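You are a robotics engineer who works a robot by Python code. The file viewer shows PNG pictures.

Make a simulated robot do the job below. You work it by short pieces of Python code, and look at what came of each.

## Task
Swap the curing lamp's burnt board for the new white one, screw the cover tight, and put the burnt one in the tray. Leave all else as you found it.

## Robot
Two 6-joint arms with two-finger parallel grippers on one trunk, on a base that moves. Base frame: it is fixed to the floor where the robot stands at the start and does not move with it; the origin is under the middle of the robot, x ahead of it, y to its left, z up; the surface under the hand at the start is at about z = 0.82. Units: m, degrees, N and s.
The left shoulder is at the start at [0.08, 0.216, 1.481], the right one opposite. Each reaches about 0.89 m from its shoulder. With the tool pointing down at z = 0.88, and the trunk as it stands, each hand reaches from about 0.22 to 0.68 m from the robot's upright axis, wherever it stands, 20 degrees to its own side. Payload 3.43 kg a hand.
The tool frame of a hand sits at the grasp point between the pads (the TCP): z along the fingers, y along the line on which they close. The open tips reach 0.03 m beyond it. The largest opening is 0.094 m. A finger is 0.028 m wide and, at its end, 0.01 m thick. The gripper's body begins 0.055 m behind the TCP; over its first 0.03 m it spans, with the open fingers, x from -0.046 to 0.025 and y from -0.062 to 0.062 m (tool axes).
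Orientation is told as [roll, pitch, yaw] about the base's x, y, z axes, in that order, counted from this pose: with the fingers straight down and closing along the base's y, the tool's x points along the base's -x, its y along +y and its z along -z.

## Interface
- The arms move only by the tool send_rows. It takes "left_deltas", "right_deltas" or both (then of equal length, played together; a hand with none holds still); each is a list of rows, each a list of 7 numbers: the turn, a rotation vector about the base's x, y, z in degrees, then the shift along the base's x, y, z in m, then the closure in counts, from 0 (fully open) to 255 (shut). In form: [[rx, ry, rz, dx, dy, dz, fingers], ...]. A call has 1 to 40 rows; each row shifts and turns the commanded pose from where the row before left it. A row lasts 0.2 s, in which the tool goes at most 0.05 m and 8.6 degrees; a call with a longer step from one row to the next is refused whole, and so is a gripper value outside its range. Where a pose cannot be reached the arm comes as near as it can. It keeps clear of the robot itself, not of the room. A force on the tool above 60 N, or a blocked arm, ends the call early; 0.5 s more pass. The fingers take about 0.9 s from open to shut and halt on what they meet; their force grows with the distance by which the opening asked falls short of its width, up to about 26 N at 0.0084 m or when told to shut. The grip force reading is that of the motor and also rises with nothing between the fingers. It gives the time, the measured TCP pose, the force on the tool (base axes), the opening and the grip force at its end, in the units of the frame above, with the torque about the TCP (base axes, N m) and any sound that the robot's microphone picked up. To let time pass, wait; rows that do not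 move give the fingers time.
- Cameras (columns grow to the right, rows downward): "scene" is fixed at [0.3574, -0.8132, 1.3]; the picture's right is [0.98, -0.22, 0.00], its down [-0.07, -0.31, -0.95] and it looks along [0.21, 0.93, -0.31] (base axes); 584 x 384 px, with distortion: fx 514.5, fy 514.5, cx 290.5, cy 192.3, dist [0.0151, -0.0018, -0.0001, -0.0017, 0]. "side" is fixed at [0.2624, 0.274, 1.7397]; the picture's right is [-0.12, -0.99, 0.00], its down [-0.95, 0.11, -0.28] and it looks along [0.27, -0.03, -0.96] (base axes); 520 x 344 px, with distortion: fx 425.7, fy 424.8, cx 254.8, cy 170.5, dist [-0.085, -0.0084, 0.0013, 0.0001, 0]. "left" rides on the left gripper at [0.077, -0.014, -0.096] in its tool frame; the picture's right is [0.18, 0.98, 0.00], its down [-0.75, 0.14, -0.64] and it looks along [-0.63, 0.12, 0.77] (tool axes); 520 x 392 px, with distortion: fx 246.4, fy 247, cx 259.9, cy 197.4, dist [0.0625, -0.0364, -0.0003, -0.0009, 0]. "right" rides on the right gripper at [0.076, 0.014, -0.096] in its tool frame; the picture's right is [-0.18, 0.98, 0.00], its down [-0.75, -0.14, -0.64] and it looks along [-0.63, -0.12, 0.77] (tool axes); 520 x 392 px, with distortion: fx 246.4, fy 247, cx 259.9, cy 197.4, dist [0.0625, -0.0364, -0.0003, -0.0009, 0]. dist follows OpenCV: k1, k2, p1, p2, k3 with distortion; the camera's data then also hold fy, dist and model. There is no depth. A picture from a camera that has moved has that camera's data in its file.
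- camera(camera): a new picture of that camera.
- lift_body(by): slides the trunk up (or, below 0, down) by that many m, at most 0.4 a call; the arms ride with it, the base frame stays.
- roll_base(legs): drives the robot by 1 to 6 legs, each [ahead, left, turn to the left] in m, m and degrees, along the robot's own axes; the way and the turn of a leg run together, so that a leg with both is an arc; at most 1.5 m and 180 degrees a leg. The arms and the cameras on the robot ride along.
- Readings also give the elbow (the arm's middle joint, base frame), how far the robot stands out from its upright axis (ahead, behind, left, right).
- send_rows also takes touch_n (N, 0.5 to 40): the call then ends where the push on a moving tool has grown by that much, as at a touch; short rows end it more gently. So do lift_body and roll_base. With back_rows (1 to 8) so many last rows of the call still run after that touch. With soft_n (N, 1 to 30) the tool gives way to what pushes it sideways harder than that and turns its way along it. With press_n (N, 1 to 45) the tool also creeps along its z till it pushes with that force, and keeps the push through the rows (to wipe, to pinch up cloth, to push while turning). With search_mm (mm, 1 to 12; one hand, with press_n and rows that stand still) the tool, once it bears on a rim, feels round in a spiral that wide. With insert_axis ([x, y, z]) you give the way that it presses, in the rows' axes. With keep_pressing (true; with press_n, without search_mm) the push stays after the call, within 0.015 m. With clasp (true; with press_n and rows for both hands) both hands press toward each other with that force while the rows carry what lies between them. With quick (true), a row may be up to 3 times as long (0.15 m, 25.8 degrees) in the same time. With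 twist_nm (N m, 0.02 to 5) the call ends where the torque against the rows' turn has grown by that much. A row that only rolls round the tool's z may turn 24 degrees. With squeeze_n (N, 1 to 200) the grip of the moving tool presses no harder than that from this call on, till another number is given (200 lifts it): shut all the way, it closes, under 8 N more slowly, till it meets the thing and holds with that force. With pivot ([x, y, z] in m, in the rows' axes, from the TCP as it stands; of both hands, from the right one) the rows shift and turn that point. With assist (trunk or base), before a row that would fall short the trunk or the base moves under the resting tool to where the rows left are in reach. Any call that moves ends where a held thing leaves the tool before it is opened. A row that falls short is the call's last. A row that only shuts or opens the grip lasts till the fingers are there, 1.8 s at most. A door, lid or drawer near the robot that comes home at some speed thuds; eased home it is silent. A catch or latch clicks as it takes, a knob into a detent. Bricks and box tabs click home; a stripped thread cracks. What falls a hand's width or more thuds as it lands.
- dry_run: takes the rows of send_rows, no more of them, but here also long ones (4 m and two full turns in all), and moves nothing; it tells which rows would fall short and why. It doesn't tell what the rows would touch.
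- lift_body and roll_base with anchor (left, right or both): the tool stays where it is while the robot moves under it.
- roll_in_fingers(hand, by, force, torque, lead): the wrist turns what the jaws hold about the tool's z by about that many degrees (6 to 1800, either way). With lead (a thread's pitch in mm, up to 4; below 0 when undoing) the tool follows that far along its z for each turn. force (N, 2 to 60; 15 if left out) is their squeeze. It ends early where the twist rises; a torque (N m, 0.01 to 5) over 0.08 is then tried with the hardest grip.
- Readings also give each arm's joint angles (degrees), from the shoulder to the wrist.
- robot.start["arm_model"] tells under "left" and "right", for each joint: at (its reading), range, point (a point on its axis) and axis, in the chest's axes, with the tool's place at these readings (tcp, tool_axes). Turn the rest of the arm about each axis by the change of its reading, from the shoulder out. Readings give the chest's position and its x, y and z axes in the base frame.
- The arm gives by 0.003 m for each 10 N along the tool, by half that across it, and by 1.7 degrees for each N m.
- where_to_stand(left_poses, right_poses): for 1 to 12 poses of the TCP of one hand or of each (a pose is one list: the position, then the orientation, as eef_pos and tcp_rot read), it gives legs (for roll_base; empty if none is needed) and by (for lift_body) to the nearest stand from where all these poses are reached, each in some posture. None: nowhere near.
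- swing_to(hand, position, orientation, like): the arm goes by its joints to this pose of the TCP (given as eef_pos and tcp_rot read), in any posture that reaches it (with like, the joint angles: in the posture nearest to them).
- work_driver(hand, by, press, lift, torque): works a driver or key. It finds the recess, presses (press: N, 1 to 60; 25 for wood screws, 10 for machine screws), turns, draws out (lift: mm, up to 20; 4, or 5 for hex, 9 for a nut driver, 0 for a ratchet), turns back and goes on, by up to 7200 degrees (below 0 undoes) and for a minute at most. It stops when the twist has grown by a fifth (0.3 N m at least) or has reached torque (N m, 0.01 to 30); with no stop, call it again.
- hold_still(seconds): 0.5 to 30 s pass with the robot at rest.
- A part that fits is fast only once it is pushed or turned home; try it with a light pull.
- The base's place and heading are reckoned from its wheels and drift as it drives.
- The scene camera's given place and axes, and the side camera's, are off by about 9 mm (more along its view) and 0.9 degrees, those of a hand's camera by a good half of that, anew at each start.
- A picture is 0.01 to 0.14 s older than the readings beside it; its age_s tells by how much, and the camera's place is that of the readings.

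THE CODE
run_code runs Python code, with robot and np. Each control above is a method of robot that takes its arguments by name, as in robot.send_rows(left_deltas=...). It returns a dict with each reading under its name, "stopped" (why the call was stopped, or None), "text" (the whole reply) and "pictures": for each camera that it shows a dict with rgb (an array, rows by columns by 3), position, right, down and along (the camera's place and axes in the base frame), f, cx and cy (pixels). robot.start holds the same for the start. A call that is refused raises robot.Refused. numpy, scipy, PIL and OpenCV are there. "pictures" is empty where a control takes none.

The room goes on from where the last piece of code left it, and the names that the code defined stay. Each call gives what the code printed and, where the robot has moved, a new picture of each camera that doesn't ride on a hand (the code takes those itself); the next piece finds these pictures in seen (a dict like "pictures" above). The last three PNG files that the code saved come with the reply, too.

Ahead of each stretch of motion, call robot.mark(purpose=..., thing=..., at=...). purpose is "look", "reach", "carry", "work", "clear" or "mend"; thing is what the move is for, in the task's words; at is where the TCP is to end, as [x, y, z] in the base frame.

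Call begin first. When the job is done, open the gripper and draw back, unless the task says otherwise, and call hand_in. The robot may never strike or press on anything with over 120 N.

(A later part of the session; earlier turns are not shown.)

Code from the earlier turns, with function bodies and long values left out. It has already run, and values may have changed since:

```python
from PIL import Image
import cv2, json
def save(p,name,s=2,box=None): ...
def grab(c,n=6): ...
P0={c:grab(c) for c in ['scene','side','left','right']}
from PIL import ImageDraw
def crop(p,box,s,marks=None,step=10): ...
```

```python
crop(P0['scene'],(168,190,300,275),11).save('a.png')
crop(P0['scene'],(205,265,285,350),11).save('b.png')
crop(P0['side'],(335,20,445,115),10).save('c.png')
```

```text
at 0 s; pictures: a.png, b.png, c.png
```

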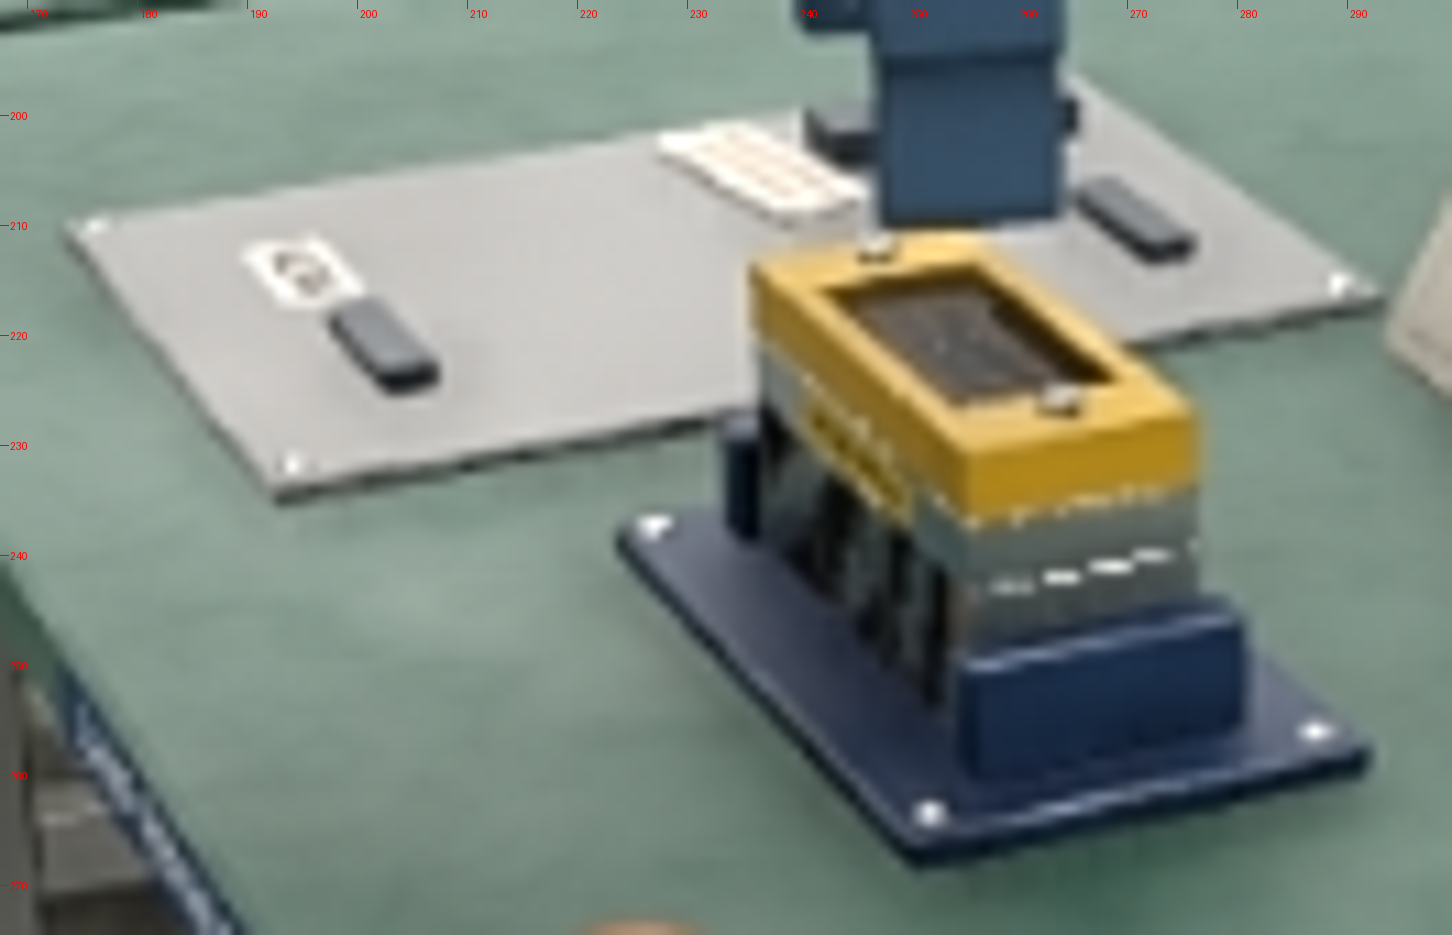

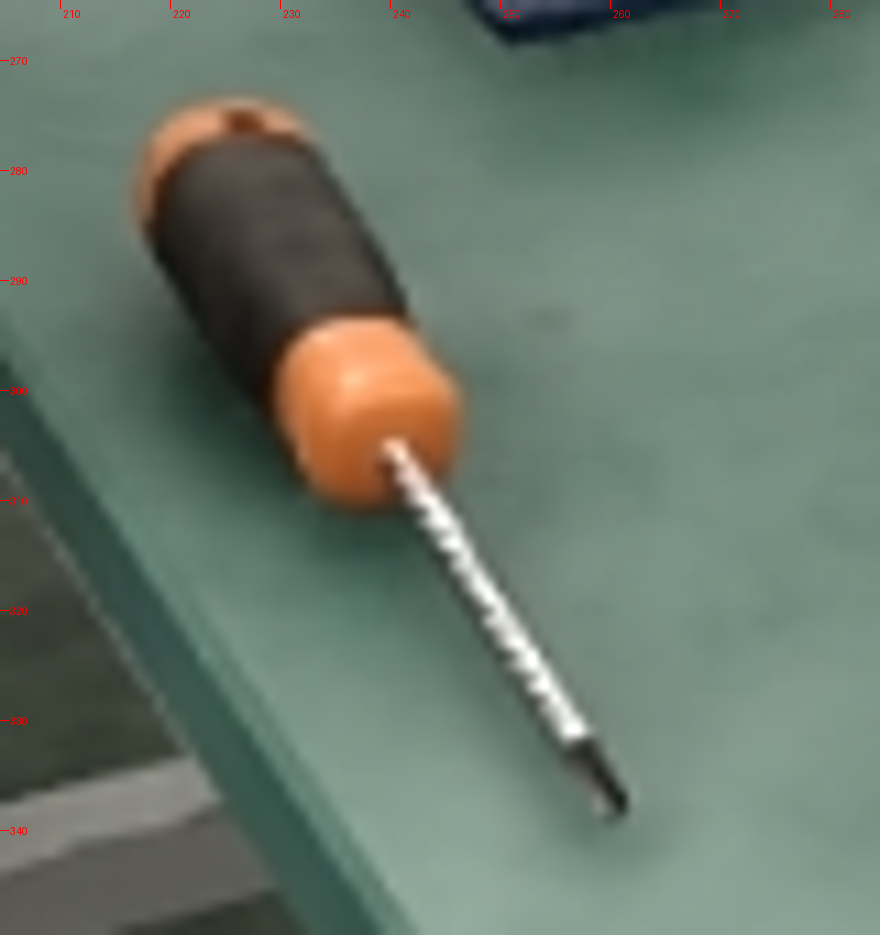

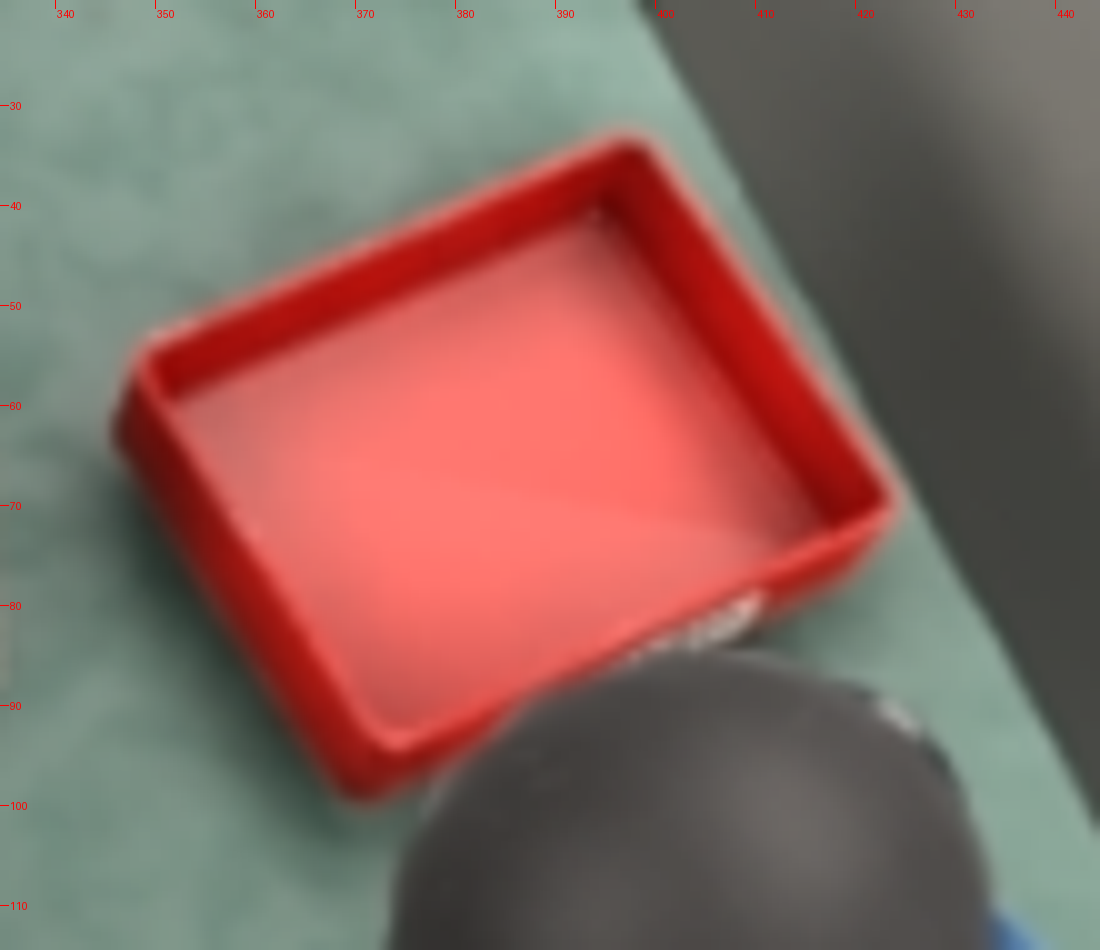

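```python
from scipy.spatial.transform import Rotation as Rot
from scipy.optimize import least_squares
np.set_printoptions(precision=4,suppress=True,linewidth=160)
R0=np.diag([-1.,1,-1])
def toolR(rpy): return Rot.from_euler('xyz',rpy,degrees=True).as_matrix()@R0
def rpy_of(R): return Rot.from_matrix(R@R0.T).as_euler('xyz',degrees=True)
CAL={c:np.zeros(6) for c in P0}
for c in P0: P0[c]['cam']=c
def campose(p,cal=None):
    cal=CAL[p['cam']] if cal is None else cal
    R=np.array([p['right'],p['down'],p['along']]).T
    u,_,vt=np.linalg.svd(R); R=u@vt
    return np.array(p['position'])+R@cal[:3], R@Rot.from_rotvec(cal[3:]).as_matrix()
def proj(p,X,cal=None):
    o,R=campose(p,cal); q=(np.atleast_2d(X)-o)@R
    x=q[:,0]/q[:,2];y=q[:,1]/q[:,2];k1,k2,p1,p2,k3=p['dist'];r2=x*x+y*y
    g=1+k1*r2+k2*r2**2
    xd=x*g+2*p1*x*y+p2*(r2+2*x*x); yd=y*g+p1*(r2+2*y*y)+2*p2*x*y
    out=np.c_[p['f']*xd+p['cx'],p['fy']*yd+p['cy']]
    return out[0] if np.ndim(X)==1 else out
def ray(p,uv,cal=None):
    o,R=campose(p,cal)
    K=np.array([[p['f'],0,p['cx']],[0,p['fy'],p['cy']],[0,0,1.]])
    n=cv2.undistortPointsIter(np.array([[uv]],float),K,np.array(p['dist'],float),None,None,(3,50,1e-9))[0,0]
    d=R@np.array([n[0],n[1],1]); return o,d/np.linalg.norm(d)
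def onz(p,uv,z):
    o,d=ray(p,uv); return o+d*(z-o[2])/d[2]
def tri(obs):
    A=np.zeros((3,3));b=np.zeros(3)
    for p,uv in obs:
        o,d=ray(p,uv);M=np.eye(3)-np.outer(d,d);A+=M;b+=M@o
    return np.linalg.solve(A,b)
OBS=[]
def add(p,org,s,**k):
    for n,(x,y) in k.items(): OBS.append((n,p,np.array([org[0]+x/s-.5,org[1]+y/s-.5])))
add(P0['side'],(185,145),7,bFL=(92,277),bFR=(575,103),bNR=(672,342),bNL=(179,523),sL=(207,313),sR=(534,191),cFL=(146,252),cFR=(541,107),cNR=(602,258),cNL=(203,407),tip=(1545,315),hole=(1007,482),blk=(1508,326),spot=(1042,340))
add(P0['right'],(350,0),8,bNR=(228,520),bFR=(289,1032),sR=(730,879),cNR=(617,713),cFR=(624,1074),wNR=(826,691),wFR=(813,958),cbNR=(558,678))
add(P0['right'],(130,0),8,tip=(88,688),blk=(168,660),hole=(1317,149),spot=(1155,573))
add(P0['left'],(0,100),8,bNL=(1128,193),cNL=(820,563),cFR=(83,914),sR=(10,785),wNR=(24,652),wFR=(215,862))
add(P0['left'],(180,25),6,pNR=(105,203),pNL=(1273,124),pFR=(313,1282),hF=(868,1226),nFR=(711,1049),nNR=(696,960),barF=(516,1211),barN=(473,437),card=(181,1265))
add(P0['side'],(60,135),8,pFR=(722,107),pNR=(1010,987),pNL=(349,1228),hF=(240,357),barF=(558,269),nFR=(441,503),card=(857,95))
add(P0['scene'],(168,190),11,pNL=(96,226),pNR=(293,464),pFR=(1339,284),bNL=(654,524),bNR=(930,811),bFR=(1315,731),sL=(876,245),sR=(1059,395),cNL=(752,264),cNR=(968,452),cFR=(1198,412),cFL=(968,230),barN=(384,335),barF=(1135,212),nNR=(785,213),card=(1386,340),cbNR=(968,528))
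add(P0['scene'],(205,265),11,tip=(618,815),blk=(578,742),hole=(238,121),spot=(548,318))
PT={}
def BA(extra=None,verbose=True):
    names=sorted({n for n,_,_ in OBS if sum(1 for m,_,_ in OBS if m==n)>1})
    cams=list(CAL)
    x0=np.concatenate([CAL[c] for c in cams]+[PT[n] if n in PT else tri([(p,uv) for m,p,uv in OBS if m==n]) for n in names])
    def un(x): return {c:x[6*i:6*i+6] for i,c in enumerate(cams)},{n:x[24+3*i:27+3*i] for i,n in enumerate(names)}
    groups={}
    for n,p,uv in OBS:
        if n in names: groups.setdefault(id(p),[p,[],[]]); groups[id(p)][1].append(n); groups[id(p)][2].append(uv)
    def f(x):
        C,Q=un(x);r=[]
        for p,ns,uvs in groups.values(): r.append(((proj(p,np.array([Q[n] for n in ns]),C[p['cam']])-np.array(uvs))/0.5).ravel())
        for c in cams:
            k=1 if c in('scene','side') else .55
            r.append(C[c][:3]/(np.array([.005,.005,.008])*k)); r.append(C[c][3:]/(np.radians(.55)*k))
        if extra: r.append(np.array(extra(C,Q)))
        return np.concatenate(r)
    s=least_squares(f,x0,x_scale=.001,loss='soft_l1',f_scale=2)
    C,Q=un(s.x);CAL.update(C);PT.update(Q)
    sd=np.sqrt(np.diag(np.linalg.inv(s.jac.T@s.jac)));Cs,Qs=un(sd)
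    if verbose:
        for c in cams: print(c,C[c][:3]*1000,np.degrees(C[c][3:]),'sd',(Cs[c][:3]*1000).round(1),np.degrees(Cs[c][3:]).round(2))
        for n in names: print(n,Q[n],(Qs[n]*1000).round(1),[(p['cam'][:2],round(float(np.linalg.norm(proj(p,Q[n])-uv)),1)) for m,p,uv in OBS if m==n])
def ex(C,Q):
    r=[]
    for g in (['bNL','bNR','bFR'],['cNL','cNR','cFR','cFL','wNR','wFR'],['pNL','pNR','pFR'],['sL','sR']):
        z=np.array([Q[n][2] for n in g]); r+=list((z-z.mean())/.0002)
    return r
BA(ex)
```

```text
scene [-7.6784 -2.1334 -1.0943] [ 0.7263 -0.7169  0.3847] sd [4.6 4.1 6.5] [0.2  0.21 0.24]
side [-0.049  -2.721   4.7327] [0.3373 0.04   0.2275] sd [3.9 4.1 4.5] [0.27 0.25 0.21]
left [ 1.2961 -1.1862  0.7442] [-0.1257  0.4271  0.41  ] sd [2.5 2.2 3. ] [0.23 0.25 0.21]
right [-1.1609  2.1031  2.2039] [-0.0122  0.0939 -0.3344] sd [2.3 2.2 2.9] [0.26 0.25 0.23]
bFR [0.5553 0.2111 0.8241] [3.  2.4 3.4] [('si', 0.2), ('ri', 0.2), ('sc', 0.4)]
bNL [0.4351 0.351  0.8241] [2.8 2.4 3.4] [('si', 0.1), ('le', 0.1), ('sc', 0.2)]
bNR [0.474  0.1912 0.8241] [2.8 2.3 3.4] [('si', 0.4), ('ri', 0.2), ('sc', 0.2)]
barF [0.5715 0.5208 0.8267] [3.5 3.1 3.9] [('le', 0.1), ('si', 0.1), ('sc', 0.1)]
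barN [0.3815 0.4749 0.8272] [2.8 2.7 3.9] [('le', 0.1), ('sc', 0.2)]
blk [ 0.4455 -0.0723  0.8246] [2.8 2.9 3.3] [('si', 0.3), ('ri', 0.1), ('sc', 0.1)]
cFL [0.505  0.3472 0.8888] [2.9 2.6 3.2] [('si', 0.3), ('sc', 0.5)]
cFR [0.5346 0.2266 0.8889] [2.9 2.3 3.2] [('si', 0.2), ('ri', 0.4), ('le', 0.4), ('sc', 0.1)]
cNL [0.4567 0.3355 0.8888] [2.7 2.3 3.2] [('si', 0.4), ('le', 0.1), ('sc', 0.3)]
cNR [0.4858 0.2148 0.8888] [2.7 2.2 3.2] [('si', 0.3), ('ri', 0.2), ('sc', 0.3)]
card [0.6168 0.4357 0.8187] [3.5 2.9 3.8] [('le', 0.2), ('si', 0.5), ('sc', 0.5)]
cbNR [0.4863 0.2155 0.8729] [2.8 2.5 3.5] [('ri', 0.0), ('sc', 0.1)]
hF [0.5553 0.6098 0.8321] [3.9 3.7 4.5] [('le', 0.0), ('si', 0.0)]
hole [0.412  0.0991 0.8478] [2.6 2.3 3.3] [('si', 0.1), ('ri', 0.2), ('sc', 0.5)]
nFR [0.5074 0.5548 0.8287] [3.7 3.3 4.6] [('le', 0.2), ('si', 0.3)]
nNR [0.4854 0.5451 0.8252] [3.3 3.2 4. ] [('le', 0.1), ('sc', 0.2)]
pFR [0.615  0.4727 0.8213] [3.6 3.  3.7] [('le', 0.3), ('si', 0.5), ('sc', 0.3)]
pNL [0.3154 0.5897 0.8213] [2.9 3.4 3.7] [('le', 0.0), ('si', 0.2), ('sc', 0.3)]
pNR [0.3589 0.4109 0.8213] [2.7 2.5 3.7] [('le', 0.1), ('si', 0.3), ('sc', 0.3)]
sL [0.4832 0.3309 0.8926] [2.8 2.5 3.2] [('si', 0.2), ('sc', 0.3)]
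sR [0.5075 0.2311 0.8926] [2.8 2.3 3.2] [('si', 0.4), ('ri', 0.1), ('le', 0.1), ('sc', 0.2)]
spot [0.4612 0.074  0.8159] [2.7 2.5 3.5] [('si', 0.1), ('ri', 0.1), ('sc', 0.2)]
tip [ 0.4482 -0.0874  0.8211] [2.8 3.  3.3] [('si', 0.2), ('ri', 0.3), ('sc', 0.5)]
wFR [0.5222 0.247  0.8887] [2.8 2.3 3.2] [('ri', 0.2), ('le', 0.4)]
wNR [0.4876 0.2383 0.8888] [2.7 2.3 3.2] [('ri', 0.1), ('le', 0.2)]
at 0 s; pictures: none, as the robot has not moved
```

```python
S=P0['side'];ZT=.817
print('edge',[onz(S,np.array(u)/3,ZT) for u in [(1280,600),(900,745),(620,858),(170,1028),(1450,528)]])
print('legs',[onz(S,np.array(u)/3,0) for u in [(1085,695),(325,985)]])
print('tray',[onz(S,(335+x/10-.5,20+y/10-.5),.855) for x,y in [(140,345),(635,125),(900,500),(390,745)]])
print('tray tri',tri([(S,(373.5,94)),(P0['scene'],(384.5,297))]),tri([(S,(424.5,69.5)),(P0['scene'],(448,337))]),tri([(S,(398,32)),(P0['scene'],(497,316))]),tri([(S,(348.5,54)),(P0['scene'],(431,281))]))
print('card',onz(S,(334,88),ZT),tri([(S,(115,26)),(P0['scene'],(344,119))]))
print('butt',onz(S,(185+950/7-.5,145+514/7-.5),.834),'junction',onz(S,(185+1268/7-.5,145+408/7-.5),.83),tri([(P0['right'],(130+672/8-.5,423/8-.5)),(P0['scene'],(205+390/11-.5,265+445/11-.5))]))
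AM=robot.start['arm_model']
def FK(h,q,chest=np.array([0,0.001,1.48]),yaw=0,full=False):
    m=AM[h];R=np.eye(3);t=np.zeros(3);pts=[]
    for i in range(7):
        a=np.array(m['axis'][i]);p=np.array(m['point'][i]);pts.append(R@p+t)
        if i==2: continue
        Ri=Rot.from_rotvec(a/np.linalg.norm(a)*np.radians(q[i]-m['at'][i])).as_matrix()
        t=t+R@(p-Ri@p);R=R@Ri
    Rc=Rot.from_euler('z',yaw,degrees=True).as_matrix()
    P=Rc@(R@np.array(m['tcp'])+t)+chest;RR=Rc@R@np.array(m['tool_axes']).T
    return (P,RR,[Rc@p+chest for p in pts]) if full else (P,RR)
def IK(h,P,R,q0=None,chest=np.array([0,0.001,1.48]),yaw=0):
    q0=np.array(AM[h]['at'] if q0 is None else q0,float);idx=[0,1,3,4,5,6]
    def f(x):
        q=np.zeros(7);q[idx]=x;p,r=FK(h,q,chest,yaw)
        return np.r_[(p-P)*5,Rot.from_matrix(r@R.T).as_rotvec()]
    s=least_squares(f,q0[idx],max_nfev=40);q=np.zeros(7);q[idx]=s.x
    rg=np.array(AM[h]['range']);mg=min(np.minimum(q-rg[:,0],rg[:,1]-q)[idx])
    return q.round(1),round(float(np.linalg.norm(s.fun)),4),round(float(mg),1)
for d in [.38,.42,.46,.5,.54,.58,.62,.64]:
    print(d,[IK('left',np.array([.08+d,.216,z]),R0)[0][[1,3,5]] for z in (.9,1.0,1.06,1.09,1.12)])
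save(P0['scene'],'a.png',2.5)
```

```text
edge [array([ 0.4192, -0.1321,  0.817 ]), array([0.3498, 0.1662, 0.817 ]), array([0.2957, 0.3721, 0.817 ]), array([0.2145, 0.6949, 0.817 ]), array([ 0.4573, -0.2795,  0.817 ])]
legs [array([ 0.459 , -0.1912,  0.    ]), array([0.2032, 0.8595, 0.    ])]
tray [array([ 0.7831, -0.0138,  0.855 ]), array([ 0.8313, -0.1477,  0.855 ]), array([ 0.7225, -0.1873,  0.855 ]), array([ 0.6725, -0.0512,  0.855 ])]
tray tri [ 0.6754 -0.0532  0.8499] [ 0.7248 -0.1899  0.8496] [ 0.8344 -0.1504  0.8485] [ 0.7848 -0.0151  0.85  ]
card [0.7167 0.0269 0.817 ] [0.7639 0.4711 1.0773]
butt [0.4069 0.1154 0.834 ] junction [0.428  0.0104 0.83  ] [0.4275 0.0118 0.8303]
0.38 [array([  3.8,  90. , -93.8]), array([   5.4,  106.1, -111.5]), array([   8.7,  113.4, -122.1]), array([  11. ,  116.4, -127.4]), array([  13.7,  119. , -132.7])]
0.42 [array([ 10.4,  81.7, -92.1]), array([  11.6,   98.2, -109.7]), array([  14.5,  105.4, -119.9]), array([  16.6,  108.4, -125. ]), array([  19. ,  110.9, -129.9])]
0.46 [array([ 17.3,  72.1, -89.4]), array([  17.8,   89.4, -107.2]), array([  20.3,   96.7, -117.1]), array([  22.2,   99.7, -121.9]), array([  24.4,  102.2, -126.6])]
0.5 [array([ 25. ,  60.4, -85.4]), array([  24.3,   79.5, -103.8]), array([  26.4,   87.1, -113.5]), array([  28. ,   90.2, -118.2]), array([  29.9,   92.7, -122.7])]
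0.54 [array([ 34.5,  44.4, -78.9]), array([ 31.5,  67.7, -99.2]), array([  32.9,   76.2, -109.1]), array([  34.2,   79.4, -113.7]), array([  35.9,   82.1, -118. ])]
0.58 [array([ 51.1,  12.5, -62.6]), array([ 40. ,  52.8, -92.8]), array([  40.3,   63. , -103.3]), array([  41.3,   66.7, -108. ]), array([  42.6,   69.8, -112.4])]
0.62 [array([ 52.1,  12.5, -58.9]), array([ 53.5,  26.9, -80.4]), array([ 49.8,  45.1, -94.9]), array([  49.9,   50.2, -100.2]), array([  50.7,   54.2, -104.9])]
0.64 [array([ 52.5,  12.5, -57.1]), array([ 60.7,  12.5, -71.3]), array([ 57.1,  30.6, -87.7]), array([ 55.9,  38.5, -94.4]), array([ 56. ,  43.7, -99.7])]
at 0 s; pictures: a.png
```

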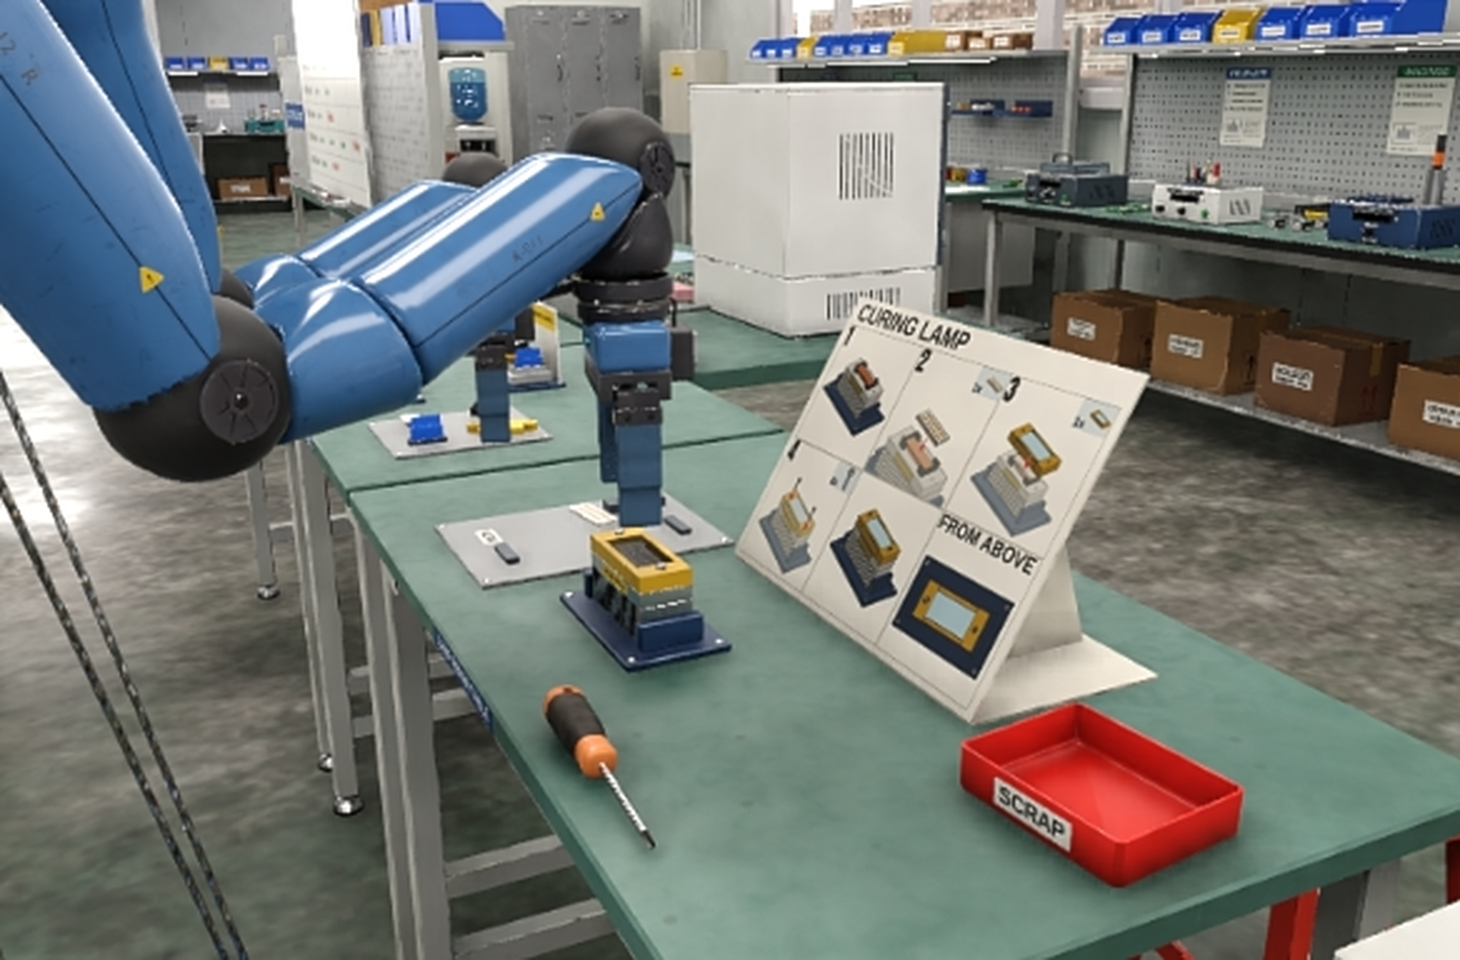

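```python
def hv(h): return np.array([np.cos(np.radians(h)),np.sin(np.radians(h)),0])
UP=np.array([0,0,1.])
def handover(G,head,tilt,sgn):
    # G: point on the driver's axis between the giver's pads; d: butt->tip
    d=hv(head)*np.cos(np.radians(tilt))-UP*np.sin(np.radians(tilt))
    zg=-UP*np.cos(np.radians(tilt))-hv(head)*np.sin(np.radians(tilt))
    xg=-d;yg=np.cross(zg,xg);Rg=np.c_[xg,yg,zg];Pg=G-zg*.012
    xt=sgn*yg;Rt=np.c_[xt,np.cross(d,xt),d];Pt=G-d*.06
    return Pg,Rg,Pt,Rt,d
chB=np.array([.1,0.001,1.48])
print('B pick',IK('left',np.array([.425,.03,.85]),toolR([0,0,-78.5]),chest=chB))
for G in ([.5,.08,1.02],[.55,.08,1.02],[.55,.1,1.06]):
  for head in (70,90):
    for tilt in (30,45):
        Pg,Rg,Pt,Rt,d=handover(np.array(G),head,tilt,1)
        print('B',G,head,tilt,IK('left',Pg,Rg,[0,10,0,100,0,-90,90],chest=chB),IK('right',Pt,Rt,chest=chB),IK('right',Pt-d*.08,Rt,chest=chB)[2],Rt[:,0])
for G in ([.42,.03,1.02],):
  for head in (-78.5,):
    for tilt in (30,45):
        Pg,Rg,Pt,Rt,d=handover(np.array(G),head,tilt,-1)
        print('A',G,head,tilt,IK('right',Pg,Rg,[-30,10,0,100,0,-90,110]),IK('left',Pt,Rt),Rt[:,0])
for s in ('sL','sR'):
    for z in (1.06,1.08,1.11): print(s,z,IK('right',np.r_[PT[s][:2],z],toolR([0,0,50]),chest=chB))
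```

```text
B pick (array([-37.3,  -6.7,   0. ,  92.4,   0. , -85.7, -41.2]), 0.0, 29.3)
B [0.5, 0.08, 1.02] 70 30 (array([  -5.5,    2.3,    0. ,  110.4,   32.8, -116.7,   89.6]), 0.0, -1.7) (array([-18.1, -15.9,   0. , 118.1,  48.5, -65.4,  32.2]), 0.0, 28.9) 17.9 [-0.9397  0.342   0.    ]
B [0.5, 0.08, 1.02] 70 45 (array([   1.2,    3.2,    0. ,  102.9,   47.3, -116.3,   86.9]), 0.0, -1.3) (array([-24.9,  -9.6,   0. , 122.8,  30.6, -79.6,  48.5]), 0.0, 24.2) 11.3 [-0.9397  0.342   0.    ]
B [0.5, 0.08, 1.02] 90 30 (array([  -5. ,   -3.5,    0. ,  116.8,   31.5, -107.6,  106.3]), 0.0, 7.4) (array([-11.5,  -4.4,   0. , 107.6,  58.2, -86.9,  17.2]), 0.0, 28.1) 14.3 [-1.  0.  0.]
B [0.5, 0.08, 1.02] 90 45 (array([   3. ,   -4.9,    0. ,  111.9,   46.7, -104. ,  100.2]), 0.0, 11.0) (array([-18.5,  -0.9,   0. , 114. ,  42.2, -94. ,  29. ]), 0.0, 21.0) 7.5 [-1.  0.  0.]
B [0.55, 0.08, 1.02] 70 30 (array([  -4.8,    9.9,    0. ,  100.9,   32.3, -115.5,   87.9]), 0.0, -0.5) (array([-15.2,  -8.2,   0. , 111.4,  49.7, -68.2,  31. ]), 0.0, 35.6) 24.4 [-0.9397  0.342   0.    ]
B [0.55, 0.08, 1.02] 70 45 (array([   1. ,   11. ,    0. ,   93.1,   46.6, -114.8,   85.4]), 0.0, 0.2) (array([-21.2,  -2.4,   0. , 115.5,  32.6, -81.4,  45.6]), 0.0, 31.5) 18.7 [-0.9397  0.342   0.    ]
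B [0.55, 0.08, 1.02] 90 30 (array([  -4.3,    4.2,    0. ,  108.1,   31.5, -107.1,  105.2]), 0.0, 7.9) (array([-10. ,   3.3,   0. ,  99.1,  58.6, -87.7,  15.7]), 0.0, 27.3) 14.8 [-1.  0.  0.]
B [0.55, 0.08, 1.02] 90 45 (array([   2.6,    2.9,    0. ,  103.3,   46.5, -103.2,   99.9]), 0.0, 11.8) (array([-16.2,   6.4,   0. , 105.4,  42.9, -94.5,  26.5]), 0.0, 20.5) 7.8 [-1.  0.  0.]
B [0.55, 0.1, 1.06] 70 30 (array([  -2. ,   11.6,    0. ,  106.1,   34.4, -122.7,   89.8]), 0.0, -7.7) (array([-18.8,  -6.2,   0. , 116.7,  45.7, -70.6,  39.3]), 0.0, 30.3) 19.0 [-0.9397  0.342   0.    ]
B [0.55, 0.1, 1.06] 70 45 (array([   3.8,   12.4,    0. ,   98.6,   49.2, -121.3,   89.2]), 0.0, -6.3) (array([-24.4,   1. ,   0. , 119.4,  30.4, -86.1,  51.8]), 0.0, 27.6) 15.1 [-0.9397  0.342   0.    ]
B [0.55, 0.1, 1.06] 90 30 (array([  -1.2,    6.1,    0. ,  113.3,   33.4, -114.6,  106.8]), 0.0, 0.4) (array([-13. ,   4.9,   0. , 104.4,  57.6, -89. ,  23.1]), 0.0, 26.0) 14.0 [-1.  0.  0.]
B [0.55, 0.1, 1.06] 90 45 (array([   5.7,    4.6,    0. ,  108.7,   48.5, -110.1,  103.2]), 0.0, 4.9) (array([-19. ,   9.3,   0. , 109.2,  42.4, -97.8,  33. ]), 0.0, 17.2) 4.9 [-1.  0.  0.]
A [0.42, 0.03, 1.02] -78.5 30 (array([ -20.9,    6.7,    0. ,  105.1,   30.6, -104.2,  109.1]), 0.0, 10.8) (array([  7.4,  -9.1,   0. , 112.2,  59.9, -93.1,  13.4]), 0.0, 21.9) [-0.9799 -0.1994  0.    ]
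A [0.42, 0.03, 1.02] -78.5 45 (array([-14.3,   4.8,   0. , 101.1,  45.7, -99.2, 103.3]), 0.0, 15.8) (array([ -0.5,  -6.4,   0. , 119.6,  44.3, -98.3,  24.8]), 0.0, 16.7) [-0.9799 -0.1994 -0.    ]
sL 1.06 (array([-60.9,  51. ,   0. ,  42.7,   0. , -93.8,  10.9]), 0.0, 21.2)
sL 1.08 (array([-60.9,  50.9,   0. ,  46.5,   0. , -97.5,  10.9]), 0.0, 17.5)
sL 1.11 (array([ -60.9,   51.4,    0. ,   51. ,    0. , -102.4,   10.9]), 0.0, 12.6)
sR 1.06 (array([ -53.7,   35.2,    0. ,   72.1,    0. , -107.4,    3.7]), 0.0, 7.6)
sR 1.08 (array([ -53.7,   36. ,    0. ,   74.4,    0. , -110.4,    3.7]), 0.0, 4.6)
sR 1.11 (array([ -53.7,   37.5,    0. ,   77.4,    0. , -114.9,    3.7]), 0.0, 0.1)
at 0 s; pictures: none, as the robot has not moved
```

```python
from scipy.interpolate import PchipInterpolator
from scipy.spatial.transform import Slerp
ST=dict(robot.start);GR={'left':0,'right':0}
def upd(r,show=True):
    ST.update({k:v for k,v in r.items() if k!='pictures'})
    if show: print(r['text'])
    return r
def pose(h): return np.array(ST[h+'_eef_pos'],float),toolR(ST[h+'_tcp_rot'])
def cnt(w): return float(np.clip(255*(1-w/.094),0,255))
def dense(h,wps,vl,va):
    P,R=pose(h);Ps=[P];Rs=[R];Gs=[GR[h]]
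    for w in wps:
        Ps.append(np.array(w[0],float));Rs.append(Rs[-1] if w[1] is None else w[1]);Gs.append(Gs[-1] if len(w)<3 or w[2] is None else w[2])
    Ps=np.array(Ps);RR=Rot.from_matrix(np.array(Rs))
    ang=np.degrees((RR[1:]*RR[:-1].inv()).magnitude())
    dt=np.maximum(np.maximum(np.linalg.norm(np.diff(Ps,axis=0),axis=1)/vl,ang/va),1e-3)
    t=np.r_[0,np.cumsum(dt)];u=np.linspace(0,t[-1],600)
    fp=PchipInterpolator(t,Ps);fr=Slerp(t,RR)
    p=fp(u);r=fr(u)
    ds=np.maximum(np.linalg.norm(np.diff(p,axis=0),axis=1)/vl,np.degrees((r[1:]*r[:-1].inv()).magnitude())/va)+1e-9
    s=np.r_[0,np.cumsum(ds)]
    return s[-1],lambda f:(lambda uu:(fp(uu),fr(uu),np.interp(uu,t,Gs)))(np.clip(np.interp(f*s[-1],s,u),0,t[-1]))
def plan(left=None,right=None,vl=.04,va=8,nmin=2):
    D={h:dense(h,w,vl,va) for h,w in (('left',left),('right',right)) if w}
    L=max(d[0] for d in D.values())
    n=nmin
    while True:
        v=np.minimum(1,np.minimum(np.arange(n)+.8,np.arange(n)[::-1]+.6)/2.4)
        if v.sum()>=L: break
        n+=1
    f=np.r_[0,np.cumsum(v)]/v.sum();out={}
    for h,(l,fn) in D.items():
        p,r,g=fn(f)
        out[h+'_deltas']=np.c_[np.degrees((r[1:]*r[:-1].inv()).as_rotvec()),np.diff(p,axis=0),np.round(g[1:])].tolist()
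    return out
def go(rows,show=True,**k):
    r=robot.send_rows(**rows,**k)
    for h in GR:
        if h+'_deltas' in rows: GR[h]=rows[h+'_deltas'][-1][6]
    return upd(r,show)
def shot(c,n=5):
    p=grab(c,n);p['cam']=c
    p['poses']={h:pose(h) for h in GR};return p
robot.mark(purpose='reach',thing='screwdriver',at=[.425,.03,.85])
upd(robot.roll_base(legs=[[.1,0,0]]))
P1={c:shot(c) for c in ['side','left','right']}
save(P1['left'],'a.png',2);save(P1['right'],'b.png',2)
```

```text
t: 1.7
left_eef_pos: [0.4704, 0.4721, 0.9966]
left_tcp_rot: [0.1, -0.1, 0.2]
left_force: [0.5, 0.1, 0.4]
left_torque: [-0.01, -0.03, 0.01]
left_width: 0.0939
left_gripper_force: 0.0
left_joint angles: [41.1, 6.7, 0.0, 103.8, 0.0, -110.5, -41.0]
left_elbow: [0.2372, 0.2662, 1.1243]
right_eef_pos: [0.5544, 0.0606, 1.0458]
right_tcp_rot: [0.0, -0.1, 0.1]
right_force: [-0.7, 0.6, 0.4]
right_torque: [-0.02, -0.03, 0.0]
right_width: 0.094
right_gripper_force: 0.0
right_joint angles: [-36.2, 20.5, 0.0, 93.5, 0.0, -114.0, 36.2]
right_elbow: [0.3075, -0.1224, 1.1549]
trunk travel left (down, up): [-0.812, 0.028]
robot x, y, heading: [0.0975, 0.0004, 0.0]
stands out: [0.509, 0.377, 0.534, 0.313]
chest position: [0.0965, -0.0012, 1.4797]
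chest axes: [[1.0, 0.0013, 0.0016], [-0.0013, 1.0, -0.0001], [-0.0016, 0.0001, 1.0]]
at 2 s; pictures: scene, side, a.png, b.png
```

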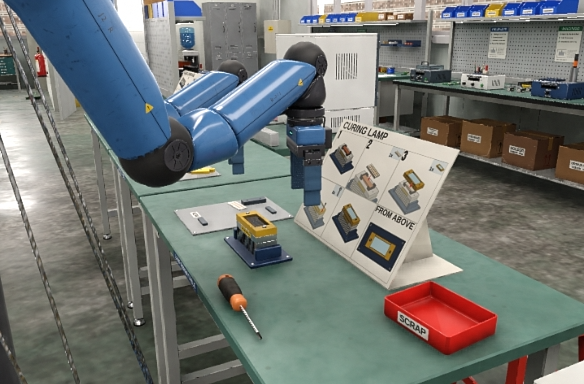

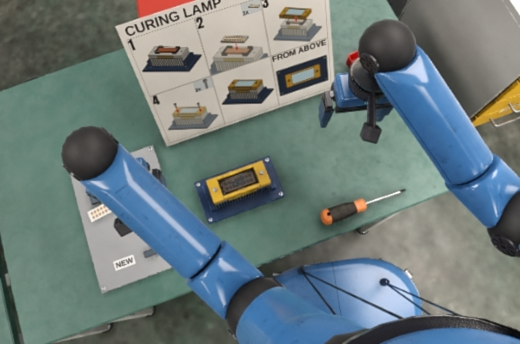

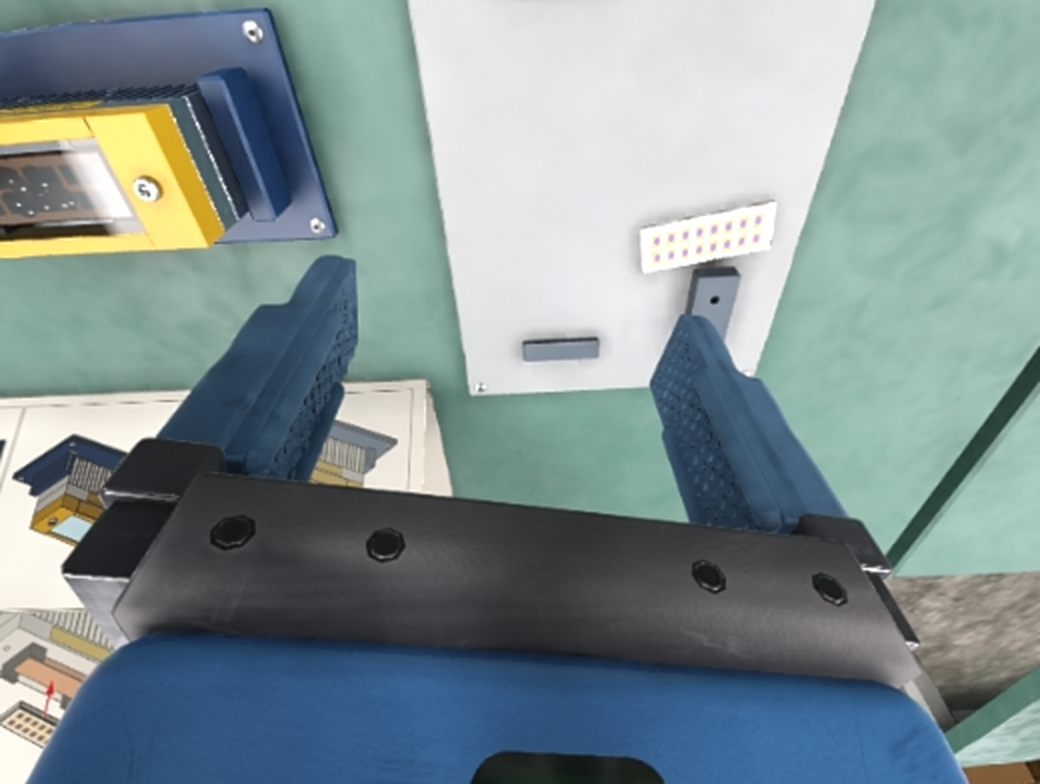

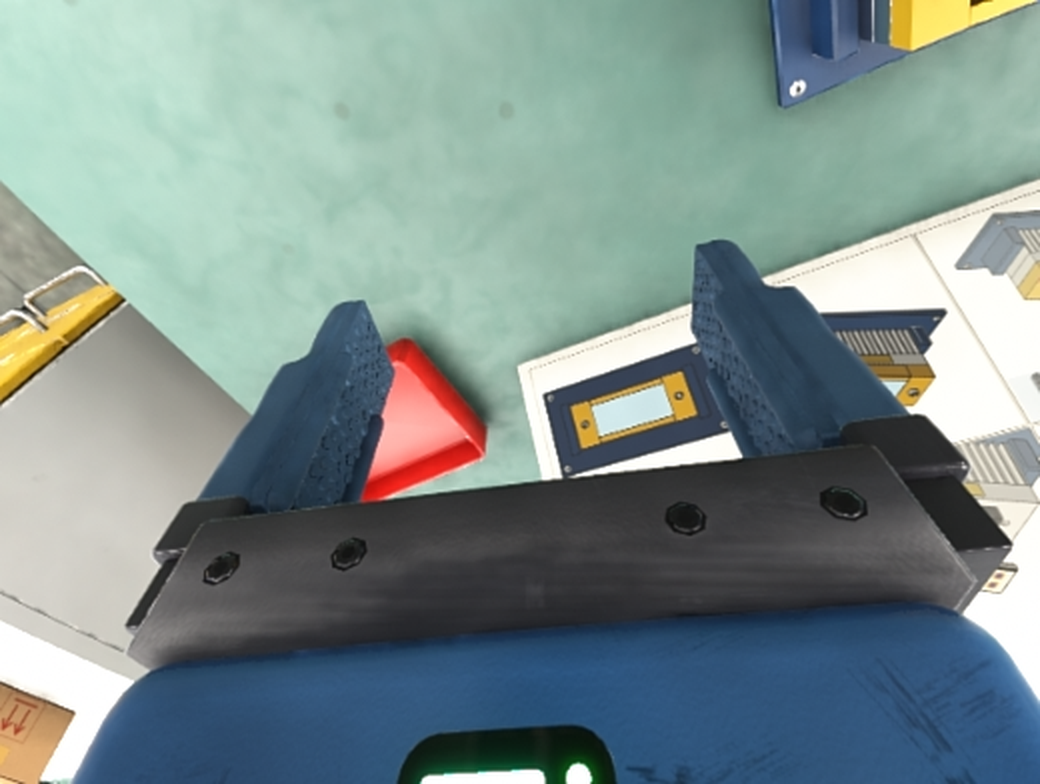

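```python
crop(P1['left'],(0,0,190,200),7).save('a.png')
crop(P1['left'],(205,85,405,215),8).save('b.png')
crop(P1['right'],(160,0,480,200),5).save('c.png')
for h in GR:
    p=P1[h];P,R=pose(h)
    print(h,R.T@(p['position']-P),[proj(p,P+R@np.array([x,y,.03])).round(1) for y in(-.047,.047) for x in (.014,-.014)])
```

```text
left [ 0.0778 -0.0145 -0.0966] [array([172.9, 128.5]), array([175. , 171.9]), array([339.6, 156.1]), array([322.8, 193.1])]
right [ 0.0783  0.0143 -0.0964] [array([176.9, 151.3]), array([194.1, 189.3]), array([344.9, 123.1]), array([342.9, 167.3])]
at 2 s; pictures: a.png, b.png, c.png
```

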